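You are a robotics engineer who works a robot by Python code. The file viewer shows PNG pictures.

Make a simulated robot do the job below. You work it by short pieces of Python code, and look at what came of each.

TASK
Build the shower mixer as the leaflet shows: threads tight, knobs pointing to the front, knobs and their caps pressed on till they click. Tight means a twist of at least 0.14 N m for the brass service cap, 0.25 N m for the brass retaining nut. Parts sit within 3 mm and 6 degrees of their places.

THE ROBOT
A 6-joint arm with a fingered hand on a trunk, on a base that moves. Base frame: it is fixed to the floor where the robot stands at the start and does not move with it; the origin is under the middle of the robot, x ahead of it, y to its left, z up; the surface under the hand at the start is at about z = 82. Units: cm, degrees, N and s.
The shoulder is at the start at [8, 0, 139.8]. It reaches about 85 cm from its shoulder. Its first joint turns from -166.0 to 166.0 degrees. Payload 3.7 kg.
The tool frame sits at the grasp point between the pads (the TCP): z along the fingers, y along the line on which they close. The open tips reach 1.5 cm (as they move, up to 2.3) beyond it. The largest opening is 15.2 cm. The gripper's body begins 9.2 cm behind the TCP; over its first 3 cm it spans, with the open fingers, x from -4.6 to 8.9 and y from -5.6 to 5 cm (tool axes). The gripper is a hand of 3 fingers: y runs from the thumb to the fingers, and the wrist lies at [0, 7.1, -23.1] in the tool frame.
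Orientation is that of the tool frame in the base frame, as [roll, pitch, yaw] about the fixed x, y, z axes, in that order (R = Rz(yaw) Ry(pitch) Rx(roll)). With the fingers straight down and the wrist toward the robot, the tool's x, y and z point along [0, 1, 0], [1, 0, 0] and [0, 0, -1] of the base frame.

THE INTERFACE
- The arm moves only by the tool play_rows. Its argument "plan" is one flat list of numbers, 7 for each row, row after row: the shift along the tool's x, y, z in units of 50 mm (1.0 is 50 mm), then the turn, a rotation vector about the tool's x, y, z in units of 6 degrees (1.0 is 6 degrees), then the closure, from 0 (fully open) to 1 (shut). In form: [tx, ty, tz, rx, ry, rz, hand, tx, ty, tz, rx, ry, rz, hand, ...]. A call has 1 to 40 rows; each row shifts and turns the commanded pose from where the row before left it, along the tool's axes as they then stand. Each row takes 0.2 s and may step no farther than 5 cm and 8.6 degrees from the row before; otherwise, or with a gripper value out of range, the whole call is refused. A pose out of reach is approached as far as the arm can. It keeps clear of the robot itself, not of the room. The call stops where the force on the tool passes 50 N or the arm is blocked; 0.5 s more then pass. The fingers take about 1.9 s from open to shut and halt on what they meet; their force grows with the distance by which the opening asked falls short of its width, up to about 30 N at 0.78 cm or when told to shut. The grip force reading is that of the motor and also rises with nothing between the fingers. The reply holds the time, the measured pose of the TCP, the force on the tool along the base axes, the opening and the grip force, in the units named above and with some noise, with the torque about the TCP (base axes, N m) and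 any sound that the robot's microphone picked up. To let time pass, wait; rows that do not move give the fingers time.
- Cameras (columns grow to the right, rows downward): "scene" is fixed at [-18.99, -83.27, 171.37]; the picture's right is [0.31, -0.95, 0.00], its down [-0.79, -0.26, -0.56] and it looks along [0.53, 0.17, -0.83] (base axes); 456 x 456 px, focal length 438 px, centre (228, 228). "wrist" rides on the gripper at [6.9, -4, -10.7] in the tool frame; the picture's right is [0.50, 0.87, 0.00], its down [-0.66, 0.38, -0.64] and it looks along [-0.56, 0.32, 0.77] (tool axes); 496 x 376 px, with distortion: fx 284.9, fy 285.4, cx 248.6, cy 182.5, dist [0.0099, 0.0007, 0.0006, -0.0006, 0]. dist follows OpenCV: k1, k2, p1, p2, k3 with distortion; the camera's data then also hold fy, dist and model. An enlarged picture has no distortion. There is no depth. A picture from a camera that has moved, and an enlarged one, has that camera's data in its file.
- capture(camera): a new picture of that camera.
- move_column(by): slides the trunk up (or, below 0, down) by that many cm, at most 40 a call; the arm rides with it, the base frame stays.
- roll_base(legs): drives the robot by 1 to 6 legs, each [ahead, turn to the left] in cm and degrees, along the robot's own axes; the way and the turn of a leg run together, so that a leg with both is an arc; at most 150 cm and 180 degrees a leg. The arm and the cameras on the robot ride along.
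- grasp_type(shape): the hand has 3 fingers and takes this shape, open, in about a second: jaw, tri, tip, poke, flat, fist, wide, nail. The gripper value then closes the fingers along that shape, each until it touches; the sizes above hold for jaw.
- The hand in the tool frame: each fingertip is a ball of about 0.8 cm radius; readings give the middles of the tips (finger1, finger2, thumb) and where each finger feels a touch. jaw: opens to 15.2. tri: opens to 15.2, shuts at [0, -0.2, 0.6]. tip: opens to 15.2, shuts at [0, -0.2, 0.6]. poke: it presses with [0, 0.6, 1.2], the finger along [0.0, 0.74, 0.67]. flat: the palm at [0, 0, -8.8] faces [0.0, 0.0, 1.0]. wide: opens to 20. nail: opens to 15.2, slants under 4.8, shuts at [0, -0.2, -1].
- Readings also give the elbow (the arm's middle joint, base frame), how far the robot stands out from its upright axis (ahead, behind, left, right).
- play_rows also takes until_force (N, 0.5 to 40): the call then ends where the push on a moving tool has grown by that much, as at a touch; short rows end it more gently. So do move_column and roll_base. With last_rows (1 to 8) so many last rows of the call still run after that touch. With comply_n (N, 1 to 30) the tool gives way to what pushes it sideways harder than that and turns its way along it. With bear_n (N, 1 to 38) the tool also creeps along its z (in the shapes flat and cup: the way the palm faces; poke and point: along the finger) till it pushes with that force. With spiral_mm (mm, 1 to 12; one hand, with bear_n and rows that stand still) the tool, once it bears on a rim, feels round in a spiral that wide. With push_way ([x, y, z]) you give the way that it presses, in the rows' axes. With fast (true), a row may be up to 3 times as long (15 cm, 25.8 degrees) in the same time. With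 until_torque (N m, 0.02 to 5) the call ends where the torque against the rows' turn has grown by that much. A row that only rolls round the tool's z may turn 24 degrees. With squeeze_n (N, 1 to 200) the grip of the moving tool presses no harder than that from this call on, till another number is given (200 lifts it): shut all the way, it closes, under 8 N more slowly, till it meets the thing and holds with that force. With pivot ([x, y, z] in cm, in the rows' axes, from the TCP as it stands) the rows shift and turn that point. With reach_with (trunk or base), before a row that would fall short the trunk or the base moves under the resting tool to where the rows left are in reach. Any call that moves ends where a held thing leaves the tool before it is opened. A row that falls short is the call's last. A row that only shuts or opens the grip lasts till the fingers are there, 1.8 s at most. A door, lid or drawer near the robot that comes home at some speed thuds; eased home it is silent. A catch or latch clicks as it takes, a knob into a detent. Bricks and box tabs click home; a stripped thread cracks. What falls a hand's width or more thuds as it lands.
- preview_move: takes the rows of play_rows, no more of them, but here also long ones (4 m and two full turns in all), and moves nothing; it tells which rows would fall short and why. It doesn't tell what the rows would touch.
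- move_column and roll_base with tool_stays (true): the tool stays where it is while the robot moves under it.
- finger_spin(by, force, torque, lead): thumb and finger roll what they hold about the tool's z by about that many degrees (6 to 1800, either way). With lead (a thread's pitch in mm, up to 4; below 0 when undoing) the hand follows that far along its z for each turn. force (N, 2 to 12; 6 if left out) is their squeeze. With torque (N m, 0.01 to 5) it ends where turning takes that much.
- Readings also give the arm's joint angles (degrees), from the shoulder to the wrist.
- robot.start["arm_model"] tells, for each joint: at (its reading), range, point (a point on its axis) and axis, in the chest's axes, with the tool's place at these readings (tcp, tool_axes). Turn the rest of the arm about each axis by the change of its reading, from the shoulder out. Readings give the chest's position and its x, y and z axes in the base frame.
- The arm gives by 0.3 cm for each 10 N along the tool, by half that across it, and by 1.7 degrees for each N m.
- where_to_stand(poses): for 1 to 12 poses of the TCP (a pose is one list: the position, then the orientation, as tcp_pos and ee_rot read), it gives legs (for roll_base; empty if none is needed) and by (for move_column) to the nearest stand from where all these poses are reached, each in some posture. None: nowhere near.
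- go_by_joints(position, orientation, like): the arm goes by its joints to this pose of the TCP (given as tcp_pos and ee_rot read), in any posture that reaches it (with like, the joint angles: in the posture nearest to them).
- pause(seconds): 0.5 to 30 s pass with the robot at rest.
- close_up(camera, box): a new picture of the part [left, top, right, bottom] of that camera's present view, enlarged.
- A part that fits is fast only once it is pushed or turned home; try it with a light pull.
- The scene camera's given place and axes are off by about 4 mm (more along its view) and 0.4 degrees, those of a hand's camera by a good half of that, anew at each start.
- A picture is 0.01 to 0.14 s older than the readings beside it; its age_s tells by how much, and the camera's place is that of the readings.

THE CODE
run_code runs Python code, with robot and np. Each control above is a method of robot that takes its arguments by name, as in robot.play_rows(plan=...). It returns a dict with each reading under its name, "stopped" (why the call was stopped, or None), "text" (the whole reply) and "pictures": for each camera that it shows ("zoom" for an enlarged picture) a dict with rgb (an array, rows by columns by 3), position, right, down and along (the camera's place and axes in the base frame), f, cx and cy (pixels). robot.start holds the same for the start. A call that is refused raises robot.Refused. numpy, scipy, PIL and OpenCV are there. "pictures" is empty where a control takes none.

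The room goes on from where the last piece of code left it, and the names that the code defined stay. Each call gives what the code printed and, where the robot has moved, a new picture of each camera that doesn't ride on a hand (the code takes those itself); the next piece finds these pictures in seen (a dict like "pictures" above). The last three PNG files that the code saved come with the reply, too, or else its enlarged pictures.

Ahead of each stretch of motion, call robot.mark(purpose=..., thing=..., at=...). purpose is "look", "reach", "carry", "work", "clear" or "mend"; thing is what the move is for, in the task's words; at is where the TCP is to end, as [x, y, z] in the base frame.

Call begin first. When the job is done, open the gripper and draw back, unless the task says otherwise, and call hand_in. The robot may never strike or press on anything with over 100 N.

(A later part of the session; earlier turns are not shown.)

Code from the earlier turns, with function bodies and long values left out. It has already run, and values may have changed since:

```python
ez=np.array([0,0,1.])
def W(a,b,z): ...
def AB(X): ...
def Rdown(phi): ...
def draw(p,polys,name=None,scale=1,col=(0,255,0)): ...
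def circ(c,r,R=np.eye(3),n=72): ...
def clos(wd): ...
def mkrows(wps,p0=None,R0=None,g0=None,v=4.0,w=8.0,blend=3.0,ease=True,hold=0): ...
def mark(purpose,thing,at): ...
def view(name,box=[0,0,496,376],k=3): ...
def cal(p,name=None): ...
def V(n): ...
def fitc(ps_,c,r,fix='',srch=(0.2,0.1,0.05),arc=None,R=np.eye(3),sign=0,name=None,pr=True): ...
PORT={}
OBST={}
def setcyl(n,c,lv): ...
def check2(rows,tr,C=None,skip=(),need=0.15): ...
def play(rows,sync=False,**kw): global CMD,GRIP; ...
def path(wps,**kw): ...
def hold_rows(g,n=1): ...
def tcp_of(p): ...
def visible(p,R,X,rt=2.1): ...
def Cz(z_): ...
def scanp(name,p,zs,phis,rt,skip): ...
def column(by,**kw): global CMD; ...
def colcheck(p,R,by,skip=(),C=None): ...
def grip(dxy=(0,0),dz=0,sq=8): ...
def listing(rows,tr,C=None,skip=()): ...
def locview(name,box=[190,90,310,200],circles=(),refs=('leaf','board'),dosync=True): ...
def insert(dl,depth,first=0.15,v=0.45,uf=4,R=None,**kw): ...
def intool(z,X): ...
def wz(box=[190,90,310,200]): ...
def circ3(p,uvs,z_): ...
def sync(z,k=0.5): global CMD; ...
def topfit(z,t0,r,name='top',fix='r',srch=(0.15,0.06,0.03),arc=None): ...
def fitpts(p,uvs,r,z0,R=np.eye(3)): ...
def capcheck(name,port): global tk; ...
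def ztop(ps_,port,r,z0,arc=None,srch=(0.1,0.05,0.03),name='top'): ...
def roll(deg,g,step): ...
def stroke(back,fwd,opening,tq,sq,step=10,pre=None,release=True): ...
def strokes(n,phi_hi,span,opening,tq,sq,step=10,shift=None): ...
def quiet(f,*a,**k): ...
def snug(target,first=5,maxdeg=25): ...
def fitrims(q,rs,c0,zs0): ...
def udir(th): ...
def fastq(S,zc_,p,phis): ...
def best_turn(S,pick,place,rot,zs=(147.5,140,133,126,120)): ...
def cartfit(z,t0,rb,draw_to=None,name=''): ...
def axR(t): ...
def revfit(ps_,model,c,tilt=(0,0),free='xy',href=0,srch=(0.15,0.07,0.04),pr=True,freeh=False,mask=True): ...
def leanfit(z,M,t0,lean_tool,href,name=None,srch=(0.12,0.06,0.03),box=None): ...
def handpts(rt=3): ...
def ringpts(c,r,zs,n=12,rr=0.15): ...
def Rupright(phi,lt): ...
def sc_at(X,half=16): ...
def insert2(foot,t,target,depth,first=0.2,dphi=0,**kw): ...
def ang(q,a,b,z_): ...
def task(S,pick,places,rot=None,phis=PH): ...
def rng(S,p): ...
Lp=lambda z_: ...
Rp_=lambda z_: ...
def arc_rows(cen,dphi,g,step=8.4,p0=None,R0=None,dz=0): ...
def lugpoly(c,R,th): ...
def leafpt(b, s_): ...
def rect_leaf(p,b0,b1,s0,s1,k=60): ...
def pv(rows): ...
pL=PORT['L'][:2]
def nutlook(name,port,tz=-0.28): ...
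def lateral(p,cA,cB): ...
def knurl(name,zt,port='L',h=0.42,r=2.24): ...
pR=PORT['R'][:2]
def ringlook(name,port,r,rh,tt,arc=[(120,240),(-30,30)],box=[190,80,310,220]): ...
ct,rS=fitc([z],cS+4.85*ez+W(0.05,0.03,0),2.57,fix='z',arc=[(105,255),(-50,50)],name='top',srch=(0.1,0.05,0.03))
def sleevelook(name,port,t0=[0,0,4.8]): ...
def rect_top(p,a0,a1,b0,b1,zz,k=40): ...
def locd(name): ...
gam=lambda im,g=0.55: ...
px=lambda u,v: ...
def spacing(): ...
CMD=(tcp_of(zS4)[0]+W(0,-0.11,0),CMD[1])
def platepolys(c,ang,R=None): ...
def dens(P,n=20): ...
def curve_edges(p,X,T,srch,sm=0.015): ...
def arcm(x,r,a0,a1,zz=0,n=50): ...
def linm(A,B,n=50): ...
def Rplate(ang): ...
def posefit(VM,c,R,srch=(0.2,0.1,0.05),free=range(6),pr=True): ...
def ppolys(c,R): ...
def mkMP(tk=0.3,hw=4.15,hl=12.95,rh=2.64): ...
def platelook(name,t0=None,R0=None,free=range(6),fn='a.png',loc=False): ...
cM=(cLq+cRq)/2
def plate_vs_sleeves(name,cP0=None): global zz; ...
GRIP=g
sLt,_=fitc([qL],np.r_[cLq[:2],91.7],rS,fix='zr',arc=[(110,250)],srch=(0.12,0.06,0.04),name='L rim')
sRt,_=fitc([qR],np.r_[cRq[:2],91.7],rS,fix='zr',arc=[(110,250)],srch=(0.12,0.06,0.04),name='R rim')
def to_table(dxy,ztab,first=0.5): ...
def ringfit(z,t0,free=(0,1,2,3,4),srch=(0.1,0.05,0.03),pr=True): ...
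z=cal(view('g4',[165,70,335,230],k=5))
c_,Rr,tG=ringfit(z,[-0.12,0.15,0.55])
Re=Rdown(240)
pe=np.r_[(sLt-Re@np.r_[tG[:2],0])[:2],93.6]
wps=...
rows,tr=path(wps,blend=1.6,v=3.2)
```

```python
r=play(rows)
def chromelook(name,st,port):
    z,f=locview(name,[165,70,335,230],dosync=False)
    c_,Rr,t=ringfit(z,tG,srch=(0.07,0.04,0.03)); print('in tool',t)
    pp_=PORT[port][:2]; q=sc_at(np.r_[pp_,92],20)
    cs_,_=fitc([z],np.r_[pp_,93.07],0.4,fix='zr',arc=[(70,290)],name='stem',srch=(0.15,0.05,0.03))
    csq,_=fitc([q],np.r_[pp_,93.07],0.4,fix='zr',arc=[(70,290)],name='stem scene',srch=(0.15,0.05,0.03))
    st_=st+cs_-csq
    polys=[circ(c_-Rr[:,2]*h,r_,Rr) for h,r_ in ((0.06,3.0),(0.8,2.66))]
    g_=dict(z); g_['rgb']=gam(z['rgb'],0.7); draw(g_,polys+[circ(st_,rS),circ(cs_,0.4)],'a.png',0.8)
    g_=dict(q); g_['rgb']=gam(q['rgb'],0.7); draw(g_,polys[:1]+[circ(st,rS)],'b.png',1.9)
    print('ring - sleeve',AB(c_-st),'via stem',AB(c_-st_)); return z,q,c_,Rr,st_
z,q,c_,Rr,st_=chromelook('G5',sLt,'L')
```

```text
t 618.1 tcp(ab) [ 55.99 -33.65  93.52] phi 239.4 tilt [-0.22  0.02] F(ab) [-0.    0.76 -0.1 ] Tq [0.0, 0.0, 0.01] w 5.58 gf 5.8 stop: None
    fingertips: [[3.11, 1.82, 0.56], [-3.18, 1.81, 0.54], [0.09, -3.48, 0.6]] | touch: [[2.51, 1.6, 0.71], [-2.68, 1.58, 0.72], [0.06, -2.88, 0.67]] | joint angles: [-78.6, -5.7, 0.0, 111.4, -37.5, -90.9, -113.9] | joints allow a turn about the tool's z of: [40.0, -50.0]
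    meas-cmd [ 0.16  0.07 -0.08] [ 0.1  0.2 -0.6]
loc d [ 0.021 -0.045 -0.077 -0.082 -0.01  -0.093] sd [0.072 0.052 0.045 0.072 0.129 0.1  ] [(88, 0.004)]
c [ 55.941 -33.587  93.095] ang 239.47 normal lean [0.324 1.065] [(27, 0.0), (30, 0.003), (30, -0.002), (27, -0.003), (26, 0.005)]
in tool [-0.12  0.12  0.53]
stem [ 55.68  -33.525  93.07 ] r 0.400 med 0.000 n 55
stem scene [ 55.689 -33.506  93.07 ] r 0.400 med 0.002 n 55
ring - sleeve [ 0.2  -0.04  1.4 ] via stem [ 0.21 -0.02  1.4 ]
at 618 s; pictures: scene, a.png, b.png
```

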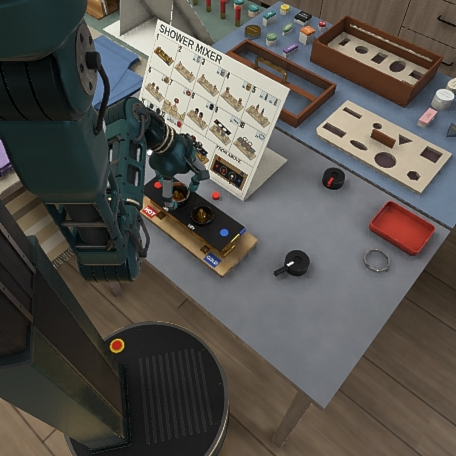

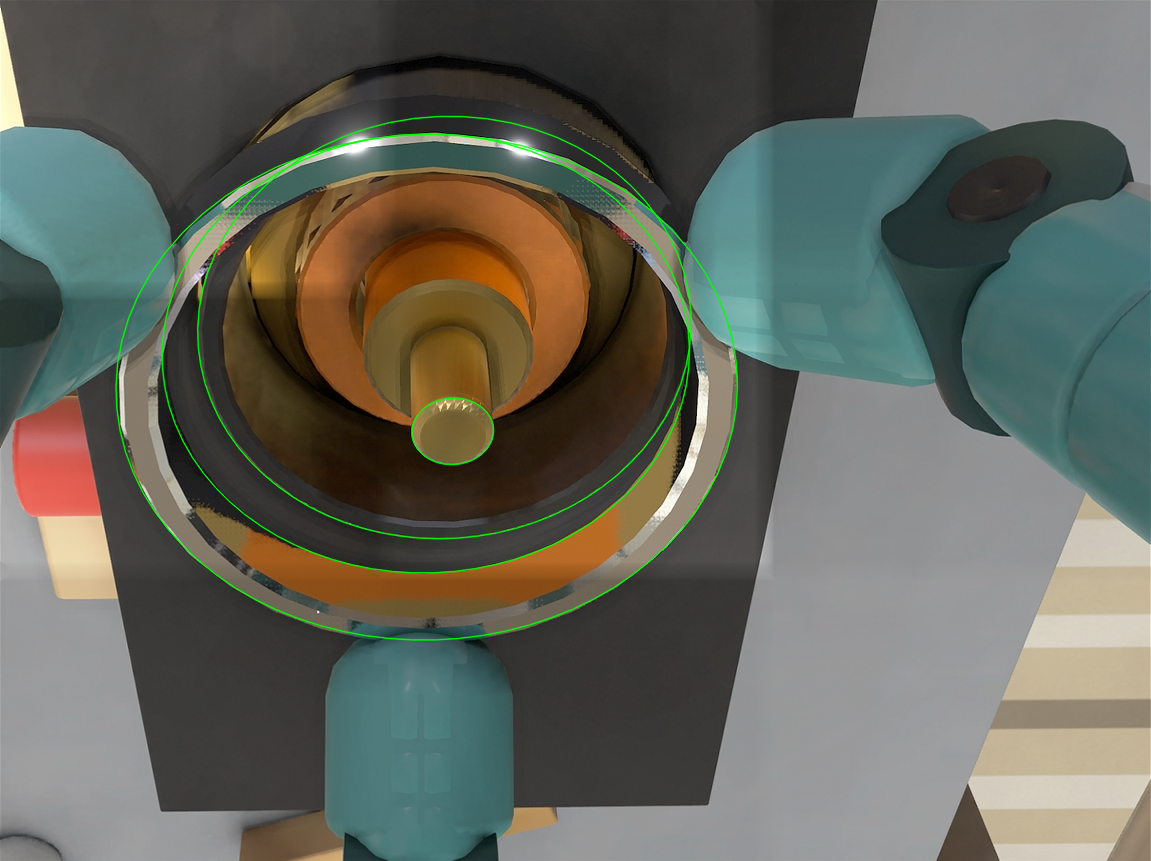

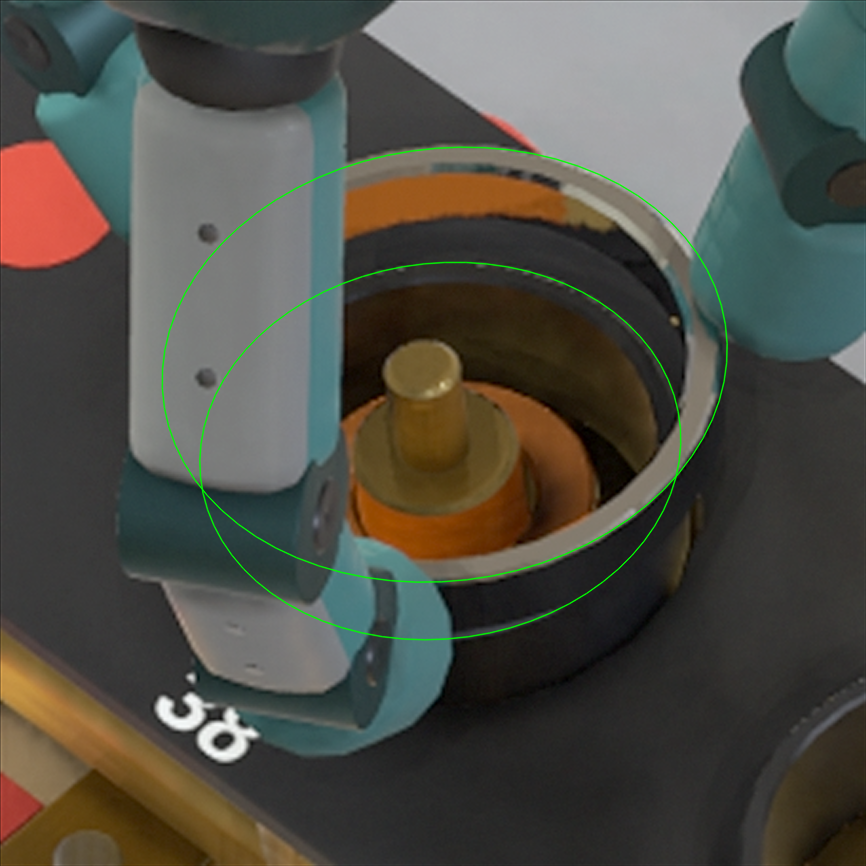

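```python
rows,tr=path([(CMD[0]+W(-0.19,0.0,-0.33),None,None)],v=0.25,ease=False)
r=play(rows,until_force=2.5)
z,q,c_,Rr,st_=chromelook('G6',sLt,'L')
cq,_=fitc([q],c_-0.06*ez,3.0,fix='zr',arc=[(60,110),(150,215)],srch=(0.1,0.05,0.03),name='ring scene'); print(AB(cq-sLt))
```

```text
t 619.0 tcp(ab) [ 55.84 -33.63  93.3 ] phi 239.4 tilt [-0.22  0.02] F(ab) [ 0.02 -1.3   0.  ] Tq [0.0, 0.0, -0.02] w 5.58 gf 6.6 stop: None
    fingertips: [[3.11, 1.82, 0.56], [-3.18, 1.81, 0.54], [0.09, -3.48, 0.6]] | touch: [[2.43, 1.61, 0.87], [-2.78, 1.63, 0.66], [0.06, -2.87, 0.72]] | joint angles: [-78.9, -6.0, 0.0, 110.9, -37.5, -90.5, -113.1] | joints allow a turn about the tool's z of: [40.0, -50.0]
    meas-cmd [0.2  0.09 0.03] [ 0.1  0.2 -0.6]
loc d [-0.021 -0.111  0.039 -0.046 -0.041 -0.048] sd [0.08  0.056 0.055 0.082 0.135 0.103] [(78, 0.004)]
c [ 55.686 -33.554  92.762] ang 239.42 normal lean [-0.099  1.038] [(29, 0.002), (30, 0.0), (29, -0.002), (24, -0.003), (22, 0.008)]
in tool [-0.12  0.14  0.54]
stem [ 55.658 -33.501  93.07 ] r 0.400 med 0.001 n 55
stem scene [ 55.691 -33.501  93.07 ] r 0.400 med 0.002 n 55
ring - sleeve [-0.05 -0.    1.06] via stem [-0.02 -0.    1.06]
ring scene [ 55.664 -33.549  92.702] r 3.000 med 0.003 n 18
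[-0.08  0.    1.  ]
at 619 s; pictures: scene, a.png, b.png
```

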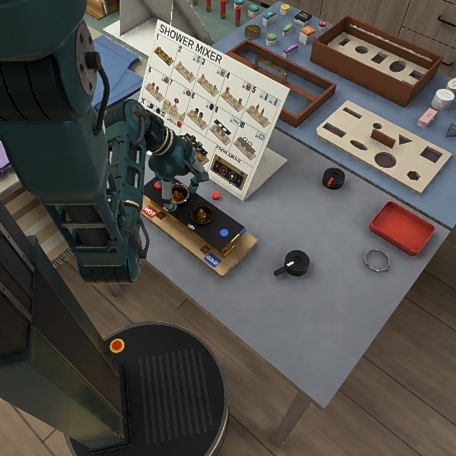

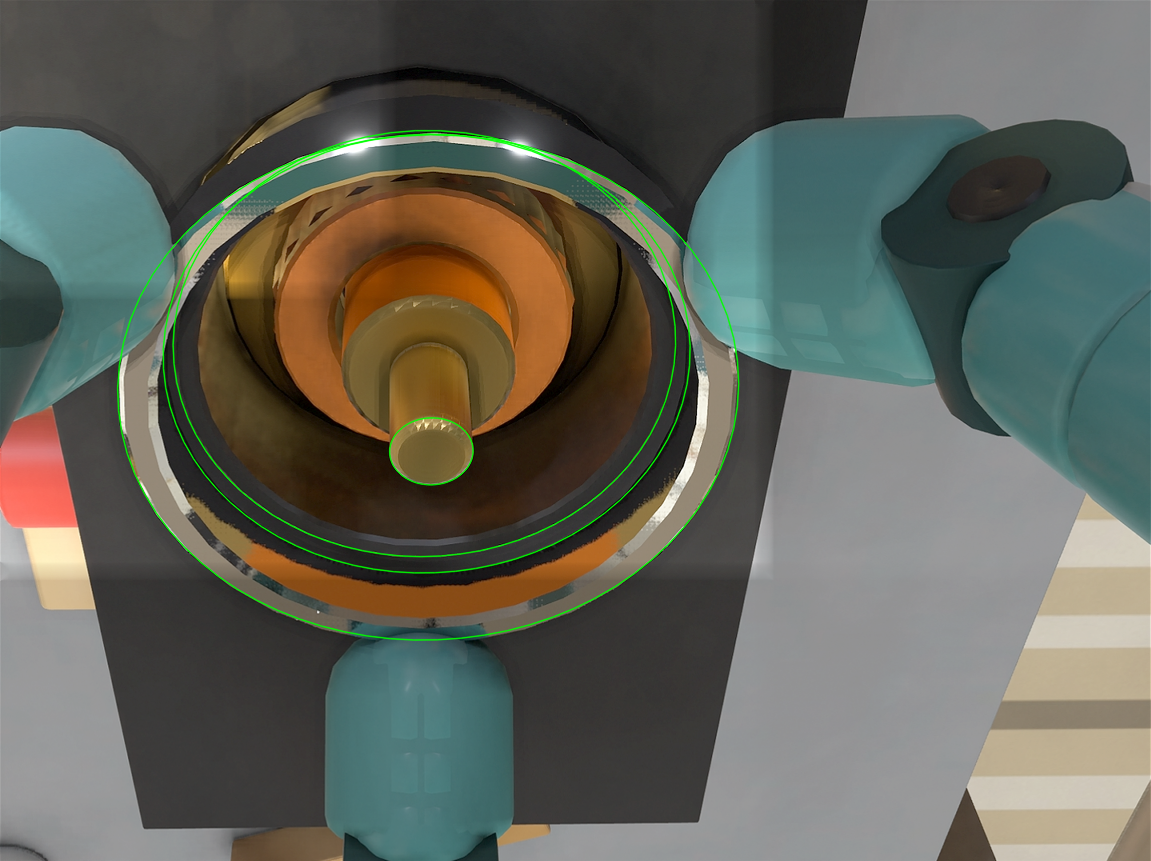

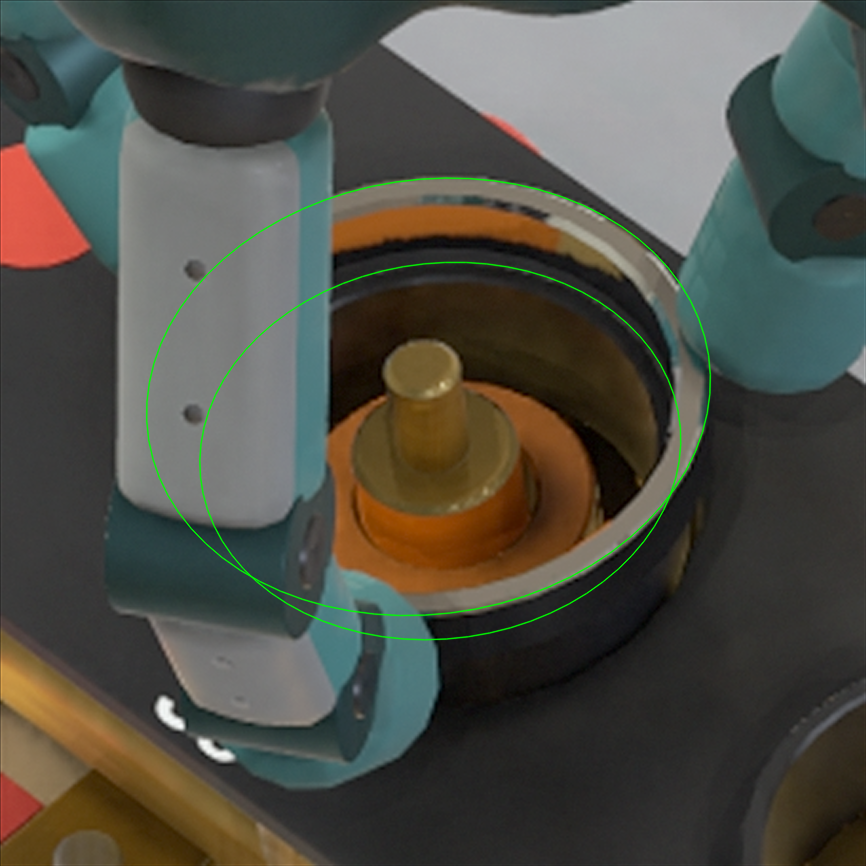

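```python
r=insert(W(0.03,0.0,0),1.5,first=0.08,v=0.25,uf=2.5)
z,q,c_,Rr,st_=chromelook('G7',sLt,'L')
```

```text
shift [ 0.03 -0.    0.  ] rows 1 6
t 621.0 tcp(ab) [ 55.75 -33.59  92.26] phi 239.4 tilt [-0.22  0.02] F(ab) [-0.6  -1.13  1.3 ] Tq [-0.01, 0.04, 0.0] w 5.58 gf 6.0 stop: stopped in row 7: the force on the tool changed by as much as was asked; the commanded pose now lies on the row's line, as far along as the tool got
    fingertips: [[3.11, 1.82, 0.56], [-3.18, 1.81, 0.54], [0.09, -3.48, 0.6]] | touch: [[2.5, 1.65, 0.71], [-2.71, 1.58, 0.71], [-0.05, -2.93, 0.72]] | joint angles: [-78.9, -6.2, 0.0, 108.7, -37.5, -88.5, -111.6] | joints allow a turn about the tool's z of: [40.0, -50.0] | stopped in row 7: the force on the tool changed by as much as was asked; the commanded pose now lies on the row's line, as far along as the tool got
    meas-cmd [0.07 0.14 0.49] [ 0.1  0.2 -0.6]
loc d [ 0.025 -0.066  0.087  0.072  0.05   0.03 ] sd [0.09  0.063 0.097 0.104 0.147 0.113] [(56, 0.004)]
c [ 55.669 -33.568  91.607] ang 239.47 normal lean [-0.185 -0.268] [(29, -0.001), (30, -0.001), (30, -0.0), (27, 0.002), (26, 0.002)]
in tool [-0.12  0.15  0.57]
stem [ 55.672 -33.497  93.07 ] r 0.400 med 0.001 n 55
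stem scene [ 55.693 -33.504  93.07 ] r 0.400 med 0.002 n 55
ring - sleeve [-0.07 -0.02 -0.09] via stem [-0.05 -0.02 -0.09]
at 621 s; pictures: scene, a.png, b.png
```

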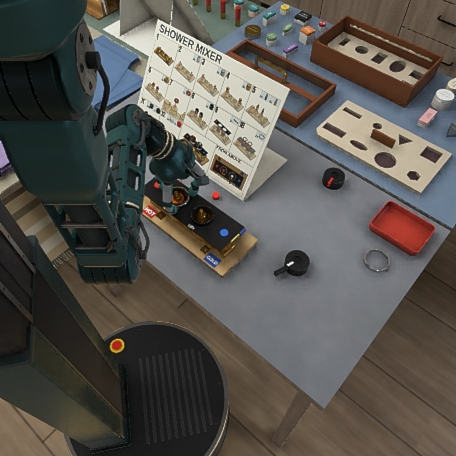

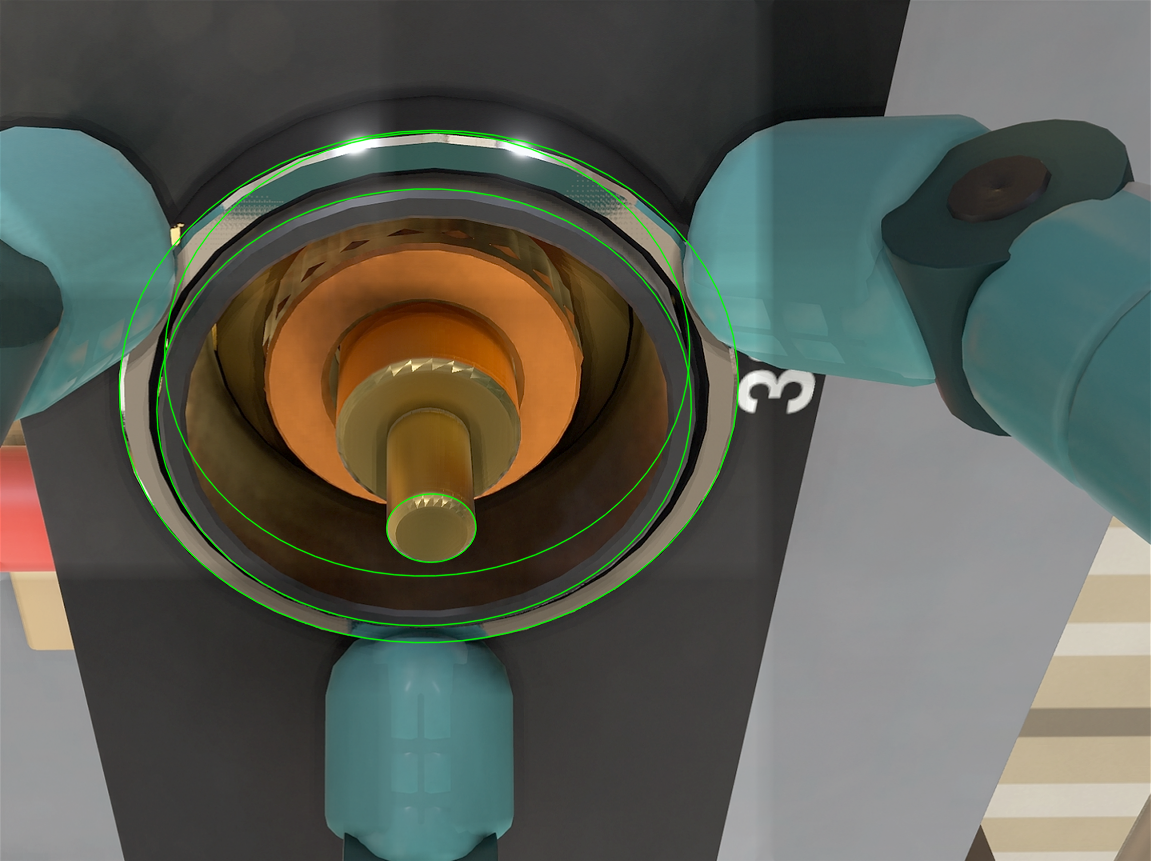

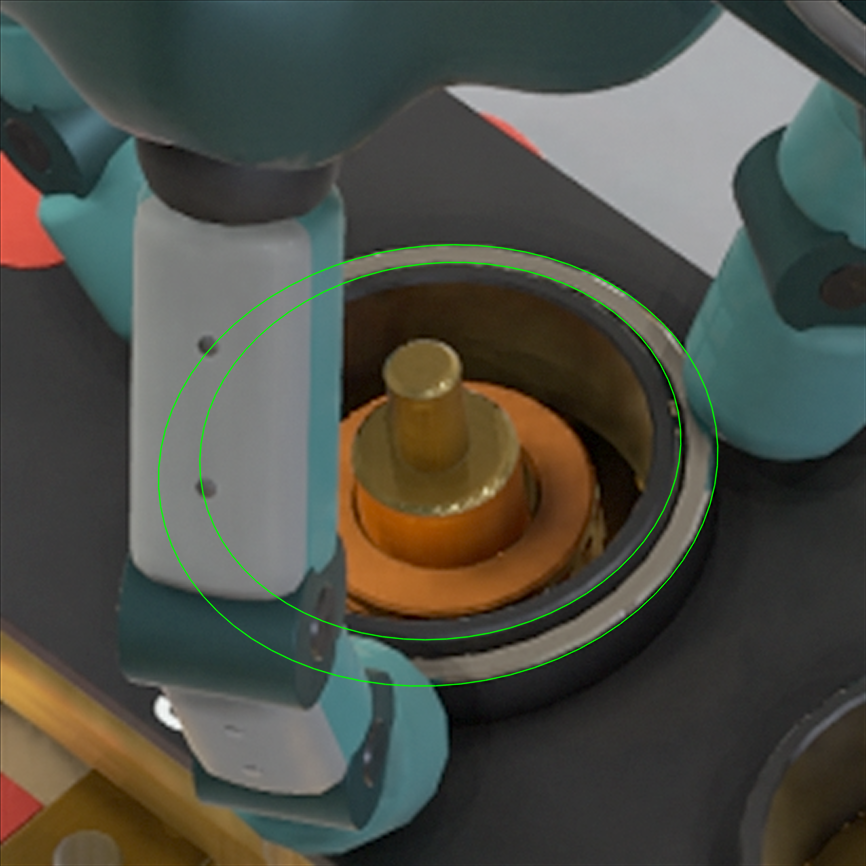

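```python
sync(z); HELD=None; HP=None
setcyl('chL',np.r_[sLt[:2],90.65],[(0.95,3.02)])
cG=W(77.55,-76.63,82.25); hov=np.r_[cG[:2],85.4]; BY=8.6
g=clos(6.7)
p0=CMD[0]
rows,tr=mkrows([(p0+3.8*ez,Rdown(238),g),(W(61,-44,96.2),Rdown(232),None),(hov+BY*ez,Rdown(210),clos(6.8))],CMD[0],CMD[1],g,blend=2.5)
GR=GRIP; GRIP=g; ok=check2(rows,tr,need=0.05); colcheck(hov+BY*ez,Rdown(210),-BY); GRIP=GR
if ok:
    mark('clear','chrome ring',p0+3.8*ez)
    r=play(hold_rows(g))
    mark('reach','chrome ring',np.r_[cG[:2],83.7])
    r=play(rows); column(-BY)
    z=cal(view('g8',[175,60,335,210],k=5))
    p_,R_=tcp_of(z); c_,Rr,t_=ringfit(z,intool(z,cG+0.85*ez),free=(0,1,2),srch=(0.25,0.1,0.05)); print(t_)
    draw(z,[circ(c_-Rr[:,2]*h,r_,Rr) for h,r_ in ((0.06,3.0),(0.06,2.66),(0.8,2.66),(0.8,3.0))],'a.png',0.9)
    draw(sc_at(np.r_[cM[:2],90.6],40),[],'c.png',1.3)
```

```text
sync by [-0.01 -0.16 -0.08] [ 0.05 -0.15  0.07]
  rows 15 joint margin (19.9, array([ -77.,   -6.,    0.,  116.,  -38.,  -95., -116.])) clear (0.77, 'f2tip-chL') elbow z 113 | every row is in reach
  column (1.12, 'f2tip-tray')
t 622.1 tcp(ab) [ 55.74 -33.59  92.23] phi 239.4 tilt [-0.22  0.02] F(ab) [-0.01 -0.22  0.6 ] Tq [0.0, -0.02, 0.01] w 6.65 gf 0.1 stop: None
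    mean force: [0.03, -0.06, 0.33] | fingertips: [[3.62, 2.12, 0.59], [-3.67, 2.12, 0.63], [-0.07, -4.08, 0.65]] | joint angles: [-78.9, -6.3, 0.0, 108.7, -37.5, -88.5, -111.6] | joints allow a turn about the tool's z of: [40.0, -50.0]
    meas-cmd [-0.    0.16  0.05] [-0.03  0.08 -0.03]
t 625.6 tcp(ab) [ 77.68 -76.53  94.1 ] phi 210.6 tilt [ 0.14 -0.04] F(ab) [-0.51  0.43  0.1 ] Tq [-0.02, 0.0, 0.03] w 6.76 gf 0.0 stop: None
    fingertips: [[3.62, 2.12, 0.59], [-3.67, 2.12, 0.63], [0.07, -4.25, 0.56]] | joint angles: [-9.7, 37.5, 0.0, 48.6, -25.0, -53.2, -138.9] | joints allow a turn about the tool's z of: [30.0, -20.0]
    meas-cmd [0.13 0.1  0.1 ] [-0.09 -0.11  0.6 ]
t 627.2 tcp(ab) [ 77.61 -76.29  85.53] phi 210.6 tilt [ 0.1  -0.17] F(ab) [0.57 0.69 0.1 ] Tq [0.02, 0.02, -0.02] w 6.76 gf 0.0 stop: None
    fingertips: [[3.62, 2.12, 0.59], [-3.67, 2.12, 0.63], [0.07, -4.25, 0.56]] | joint angles: [-9.8, 37.4, 0.0, 48.7, -25.1, -53.1, -138.8]
    chest dz -8.70 meas-cmd [0.06 0.34 0.13]
c [ 77.485 -76.647  83.074] ang 210.55 normal lean [-0.367  0.173] [(30, 0.005), (30, 0.005), (30, 0.004), (30, -0.006), (30, -0.034)]
[ 0.22 -0.02  2.38]
at 627 s; pictures: scene, a.png, c.png
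```

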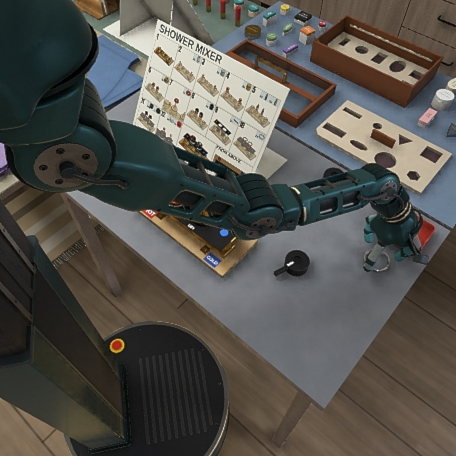

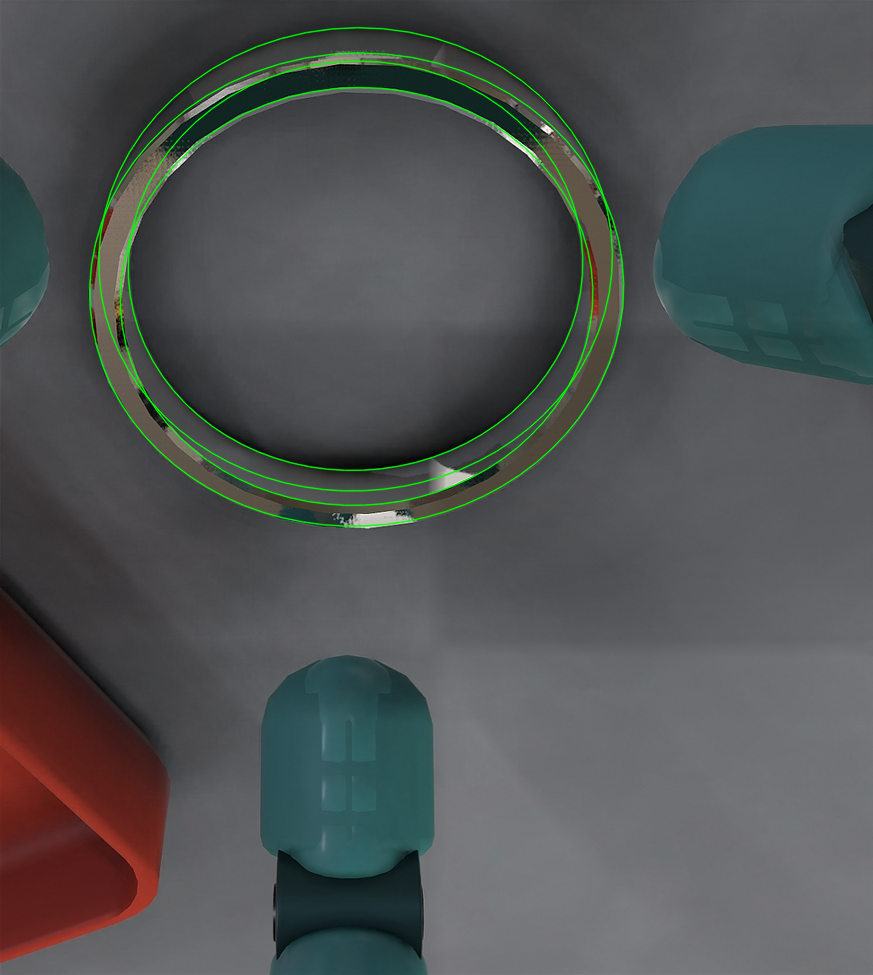

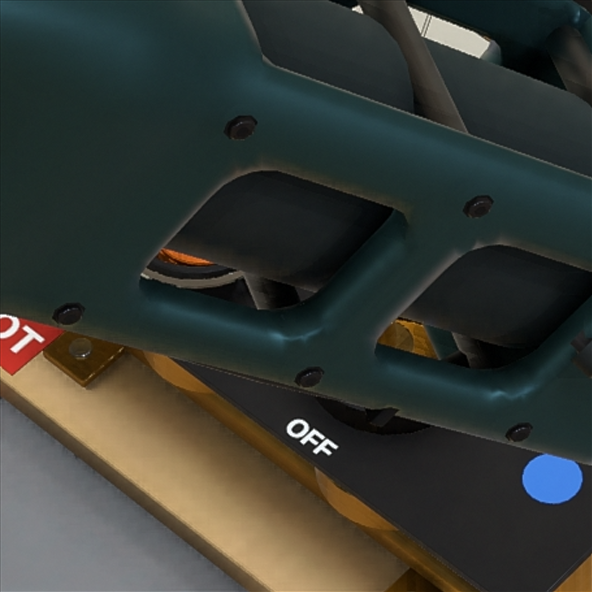

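```python
r=to_table([0.22,-0.08],t_[2]+0.82)
z=cal(view('g9',[165,70,335,230],k=4)); c_,Rr,t_=ringfit(z,[0,0,0.57],free=(0,1,2),srch=(0.2,0.1,0.05)); print(t_)
draw(z,[circ(c_-Rr[:,2]*h,r_,Rr) for h,r_ in ((0.06,3.0),(0.8,2.66))],'b.png',0.7)
if r['stopped'] and np.linalg.norm(t_[:2])<0.3 and 0.4<t_[2]<0.72:
    r=grip(dxy=(0,0),dz=0.07,sq=6); r=play(hold_rows(1.0,1))
    z=cal(view('g10',[165,70,335,230],k=5)); c_,Rr,tG=ringfit(z,[-0.08,0.1,0.57],srch=(0.15,0.07,0.04)); print(tG)
    draw(z,[circ(c_-Rr[:,2]*h,r_,Rr) for h,r_ in ((0.06,3.0),(0.8,2.66))],'a.png',0.8)
```

```text
t 629.3 tcp(ab) [ 77.48 -76.5   83.55] phi 210.6 tilt [ 0.05 -0.09] F(ab) [ 0.   0.  -0.8] Tq [0.01, -0.01, 0.0] w 6.82 gf 0.0 stop: stopped in row 6: the force on the tool changed by as much as was asked; the commanded pose now lies on the row's line, as far along as the tool got
    fingertips: [[3.62, 2.12, 0.59], [-3.67, 2.12, 0.63], [0.07, -4.25, 0.56]] | touch: [[3.67, 2.13, 1.64], -, -] | joint angles: [-9.5, 38.5, 0.0, 42.4, -26.8, -48.5, -136.2] | joints allow a turn about the tool's z of: [20.0, -20.0] | stopped in row 6: the force on the tool changed by as much as was asked; the commanded pose now lies on the row's line, as far along as the tool got
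    meas-cmd [0.08 0.31 0.25] [-0.1  -0.01  0.6 ]
c [ 77.441 -76.572  83.03 ] ang 210.51 normal lean [-0.241  0.104] [(30, 0.008), (30, 0.01), (30, 0.005), (30, -0.008), (30, -0.028)]
[-0.04 -0.02  0.55]
t 630.5 tcp(ab) [ 77.49 -76.5   83.55] phi 210.6 tilt [ 0.05 -0.09] F(ab) [-0.04 -0.67  0.8 ] Tq [0.0, -0.01, 0.0] w 5.46 gf 6.0 stop: None
    fingertips: [[3.12, 1.76, 0.61], [-2.98, 1.84, 0.54], [-0.08, -3.54, 0.61]] | touch: [[2.64, 1.49, 0.7], [-2.45, 1.56, 0.74], [0.03, -2.82, 0.63]] | joint angles: [-9.5, 38.5, 0.0, 42.5, -26.7, -48.5, -136.2] | joints allow a turn about the tool's z of: [20.0, -20.0]
    meas-cmd [0.01 0.   0.07] [0. 0. 0.]
    tips (array([ 0.05, -0.  ,  0.59]), np.float64(3.541982602669492))
t 630.8 tcp(ab) [ 77.5  -76.49  83.54] phi 210.6 tilt [ 0.19 -0.12] F(ab) [ 0.06 -0.63  0.4 ] Tq [-0.02, 0.0, -0.02] w 5.43 gf 6.1 stop: None
    mean force: [-0.57, 0.28, 0.38] | fingertips: [[3.12, 1.76, 0.61], [-2.98, 1.84, 0.54], [-0.04, -3.41, 0.69]] | touch: [[2.56, 1.44, 0.75], [-2.52, 1.54, 0.76], [-0.06, -2.73, 0.6]] | joint angles: [-9.5, 38.5, 0.0, 42.5, -26.7, -48.4, -136.2] | joints allow a turn about the tool's z of: [20.0, -20.0]
    meas-cmd [0.02 0.01 0.06] [-0.09 -0.11 -0.  ]
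c [ 77.377 -76.435  83.037] ang 210.52 normal lean [-0.736  0.563] [(30, 0.004), (30, 0.01), (30, 0.012), (30, -0.008), (30, -0.013)]
[-0.03  0.14  0.52]
at 631 s; pictures: scene, b.png, a.png
```

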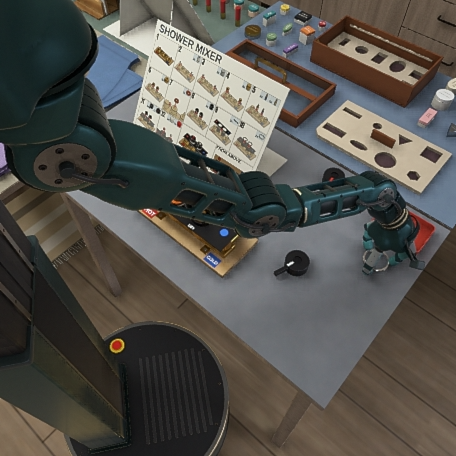

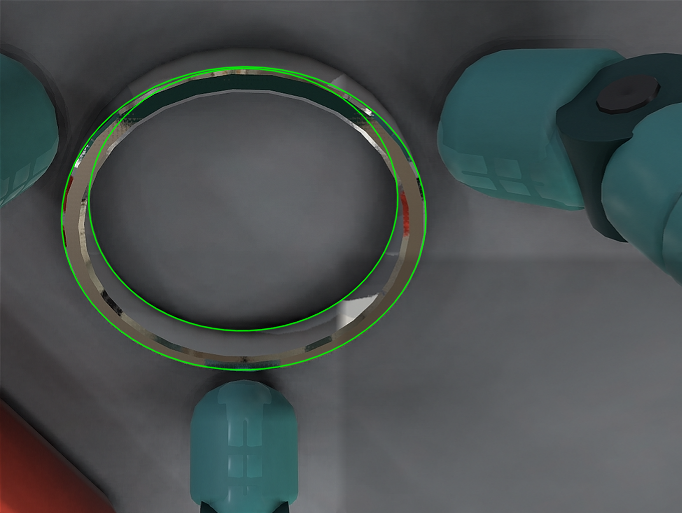

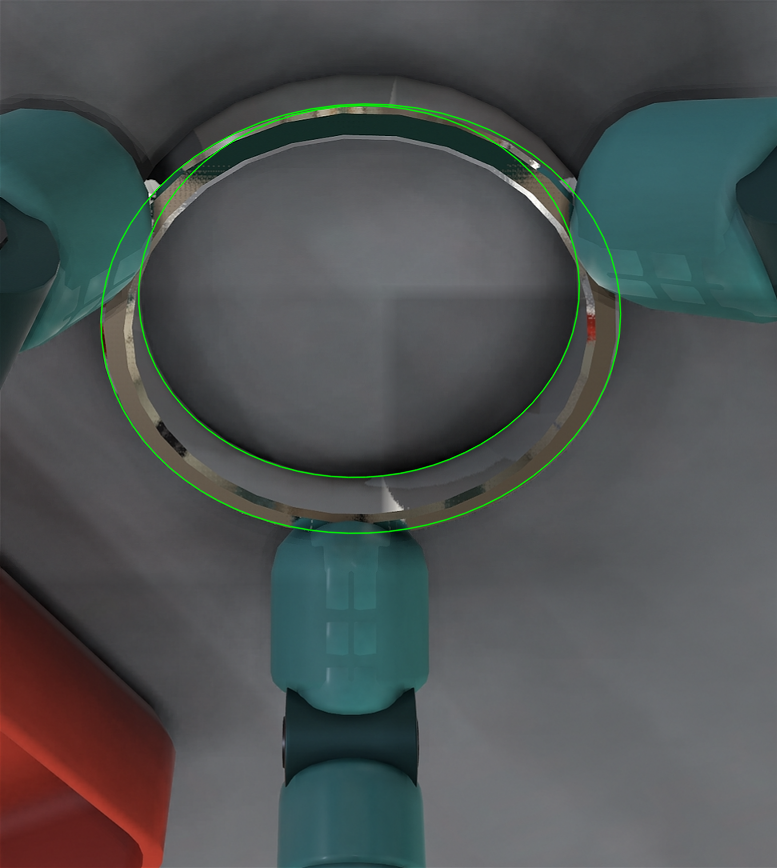

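```python
OBST.pop('ring2',None); HELD=3.6; HP=ringpts([-0.05,0.14],3.0,[1.45,0.8],n=20)
mark('carry','chrome ring',np.r_[pR,92.1])
r=column(8.7)
if r.get('touch') is not None and not r['stopped']:
    z=cal(view('g11',[165,70,335,230],k=4)); c_,Rr,tG=ringfit(z,tG,srch=(0.1,0.05,0.03)); print(tG)
    Re=Rdown(212); pe=np.r_[(sRt-Re@np.r_[tG[:2],0])[:2],93.55]
    wps=[(W(66,-56,95.2),Rdown(211),None),(W(59,-45.8,95.6),Re,None),(pe*[1,1,0]+95.5*ez,Re,None),(pe,None,None)]
    rows,tr=path(wps,blend=1.6,v=3.4)
    if check2(rows,tr,need=0.3) and abs(tG[2]-0.55)<0.15:
        r=play(rows)
        z,q,c_,Rr,st_=chromelook('G12',sRt,'R')
```

```text
t 632.4 tcp(ab) [ 77.42 -76.47  92.07] phi 210.6 tilt [ 0.05 -0.09] F(ab) [-0.39  0.16 -0.2 ] Tq [0.0, -0.02, -0.01] w 5.43 gf 6.2 stop: None
    fingertips: [[3.12, 1.76, 0.61], [-2.98, 1.84, 0.54], [-0.04, -3.41, 0.69]] | touch: [[2.58, 1.55, 0.7], [-2.42, 1.48, 0.76], [0.09, -2.82, 0.68]] | joint angles: [-9.5, 38.7, 0.0, 41.6, -27.0, -47.9, -135.8]
    chest dz 8.93 meas-cmd [-0.06  0.03 -0.34]
c [ 77.393 -76.415  91.637] ang 210.50 normal lean [-0.124 -1.064] [(30, -0.0), (30, -0.0), (28, 0.001), (11, -0.007), (26, 0.0)]
[-0.07  0.13  0.57]
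  rows 15 joint margin (14.3, array([ -66.,   -8.,    0.,  115.,  -41., -101., -104.])) clear (0.46, 'held-slR') elbow z 113 | every row is in reach
t 635.8 tcp(ab) [ 56.02 -41.57  93.27] phi 211.4 tilt [ 0.05 -0.09] F(ab) [0.73 0.32 0.4 ] Tq [0.02, 0.01, 0.0] w 5.47 gf 6.2 stop: None
    fingertips: [[3.12, 1.76, 0.61], [-2.98, 1.84, 0.54], [-0.04, -3.41, 0.69]] | touch: [[2.61, 1.38, 0.7], [-2.45, 1.56, 0.71], [0.01, -2.78, 0.66]] | joint angles: [-65.7, -7.9, 0.0, 112.3, -40.6, -99.0, -101.6] | joints allow a turn about the tool's z of: [20.0, -60.0]
    meas-cmd [ 0.25  0.13 -0.28] [-0.1  -0.01 -0.6 ]
loc d [ 0.087  0.005 -0.078 -0.091 -0.046 -0.148] sd [0.036 0.033 0.031 0.055 0.062 0.05 ] [(154, 0.003), (2, 0.024)]
c [ 55.875 -41.525  92.736] ang 211.52 normal lean [ 1.913 -0.582] [(21, 0.002), (28, 0.001), (30, 0.002), (28, -0.005), (30, -0.001)]
in tool [-0.07  0.1   0.5 ]
stem [ 55.667 -41.477  93.07 ] r 0.400 med 0.000 n 55
stem scene [ 55.674 -41.446  93.07 ] r 0.400 med 0.002 n 55
ring - sleeve [0.12 0.03 1.04] via stem [0.13 0.06 1.04]
at 636 s; pictures: scene, a.png, b.png
```

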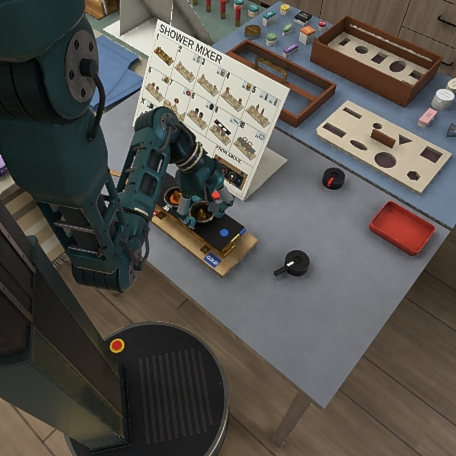

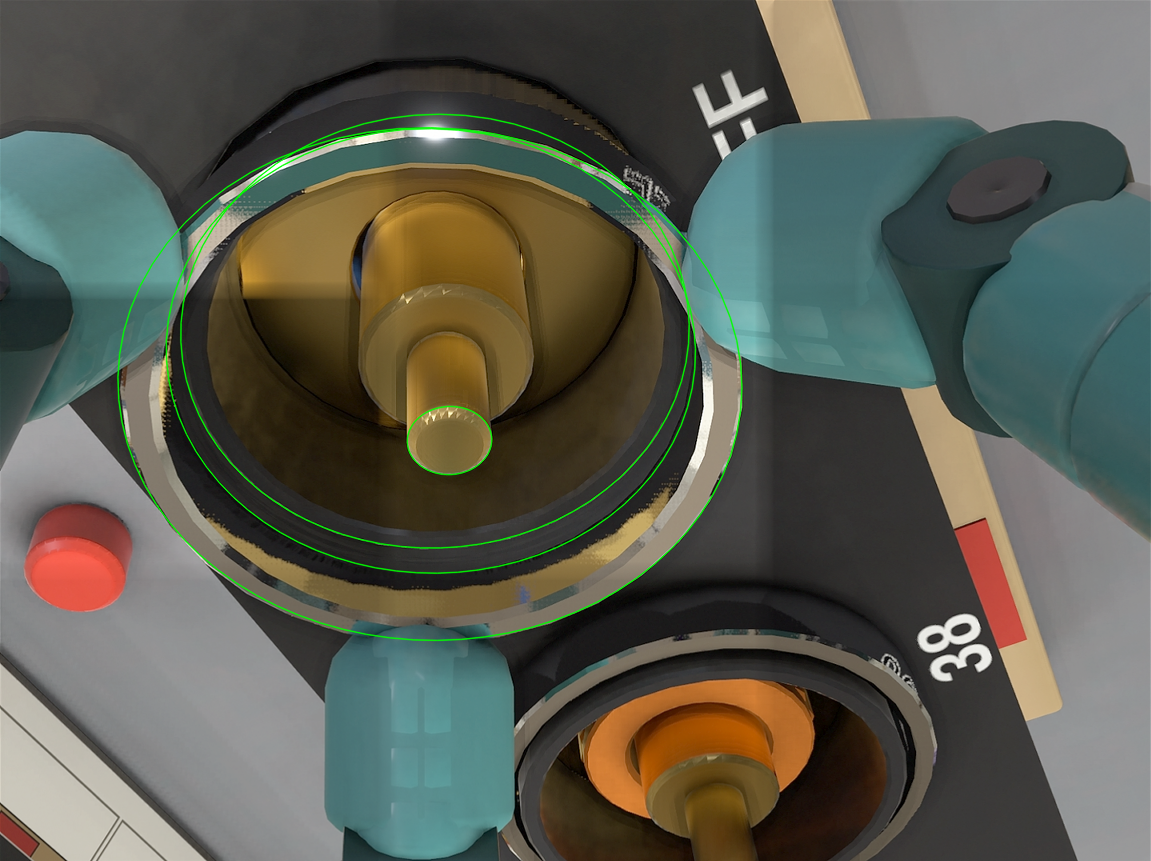

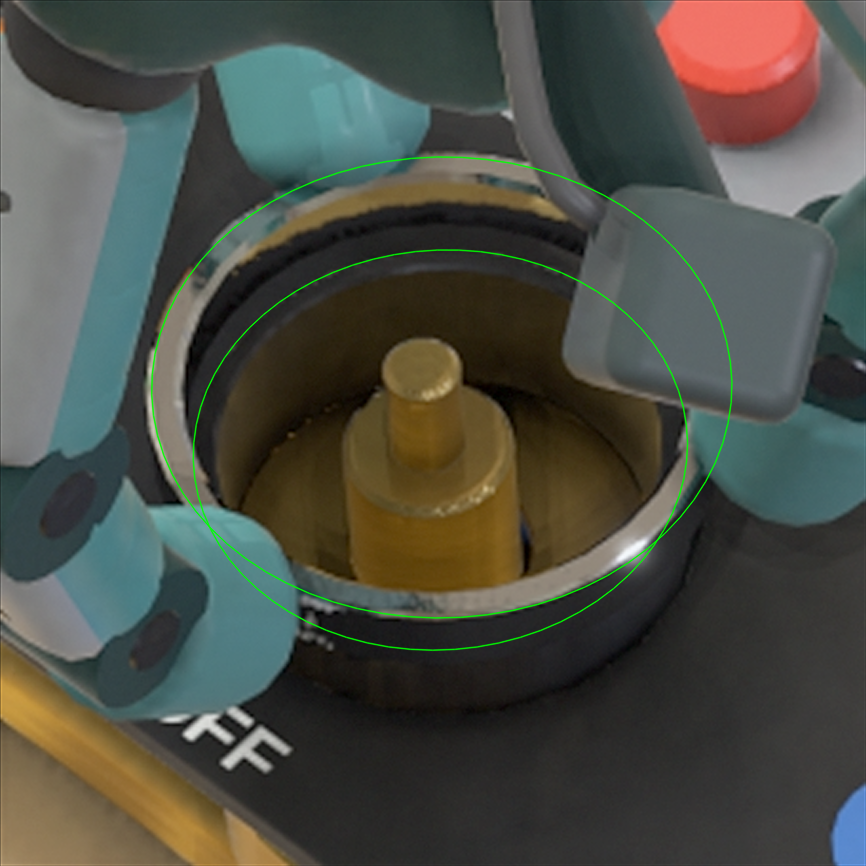

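```python
cq,_=fitc([q],c_-0.06*ez,3.0,fix='zr',arc=[(20,70),(165,190),(245,290)],srch=(0.12,0.05,0.03),name='ring scene'); print(AB(cq-sRt))
n1,d1=lateral(z,c_,st_); n2,d2=lateral(q,cq,sRt); print(d1,d2)
dl=-0.5*((c_-st_)+(cq-sRt)); print(AB(dl))
r=insert(dl,1.45,first=0.0,v=0.25,uf=2.5)
z,q,c_,Rr,st_=chromelook('G13',sRt,'R')
```

```text
ring scene [ 55.836 -41.485  92.676] r 3.000 med 0.002 n 25
[0.08 0.07 0.98]
-0.08795455438924438 -0.013198581140967764
[-0.1  -0.06 -1.01]
  shift [-0.1  -0.06  0.  ] rows 1 6
t 637.8 tcp(ab) [ 55.92 -41.53  92.15] phi 211.5 tilt [ 0.14 -0.03] F(ab) [-0.54 -0.02  1.7 ] Tq [-0.05, -0.03, 0.02] w 5.47 gf 6.1 stop: stopped in row 7: the force on the tool changed by as much as was asked; the commanded pose now lies on the row's line, as far along as the tool got
    fingertips: [[3.12, 1.76, 0.61], [-2.98, 1.84, 0.54], [-0.04, -3.41, 0.69]] | touch: [[2.62, 1.52, 0.67], [-2.52, 1.55, 0.72], [0.02, -2.85, 0.69]] | joint angles: [-65.7, -8.3, 0.0, 110.1, -40.3, -97.0, -99.9] | joints allow a turn about the tool's z of: [30.0, -60.0] | stopped in row 7: the force on the tool changed by as much as was asked; the commanded pose now lies on the row's line, as far along as the tool got
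    meas-cmd [0.25 0.23 0.05] [-0.08 -0.11 -0.5 ]
loc d [-0.104  0.074  0.038 -0.14  -0.039 -0.119] sd [0.039 0.033 0.034 0.057 0.068 0.053] [(136, 0.003), (2, 0.02)]
c [ 55.78  -41.541  91.539] ang 211.49 normal lean [-0.604 -0.474] [(28, -0.001), (30, -0.002), (30, -0.001), (24, 0.001), (30, 0.003)]
in tool [-0.06  0.16  0.53]
stem [ 55.657 -41.463  93.07 ] r 0.400 med 0.000 n 55
stem scene [ 55.672 -41.444  93.07 ] r 0.400 med 0.002 n 55
ring - sleeve [ 0.02  0.01 -0.16] via stem [ 0.04  0.03 -0.16]
at 638 s; pictures: scene, a.png, b.png
```

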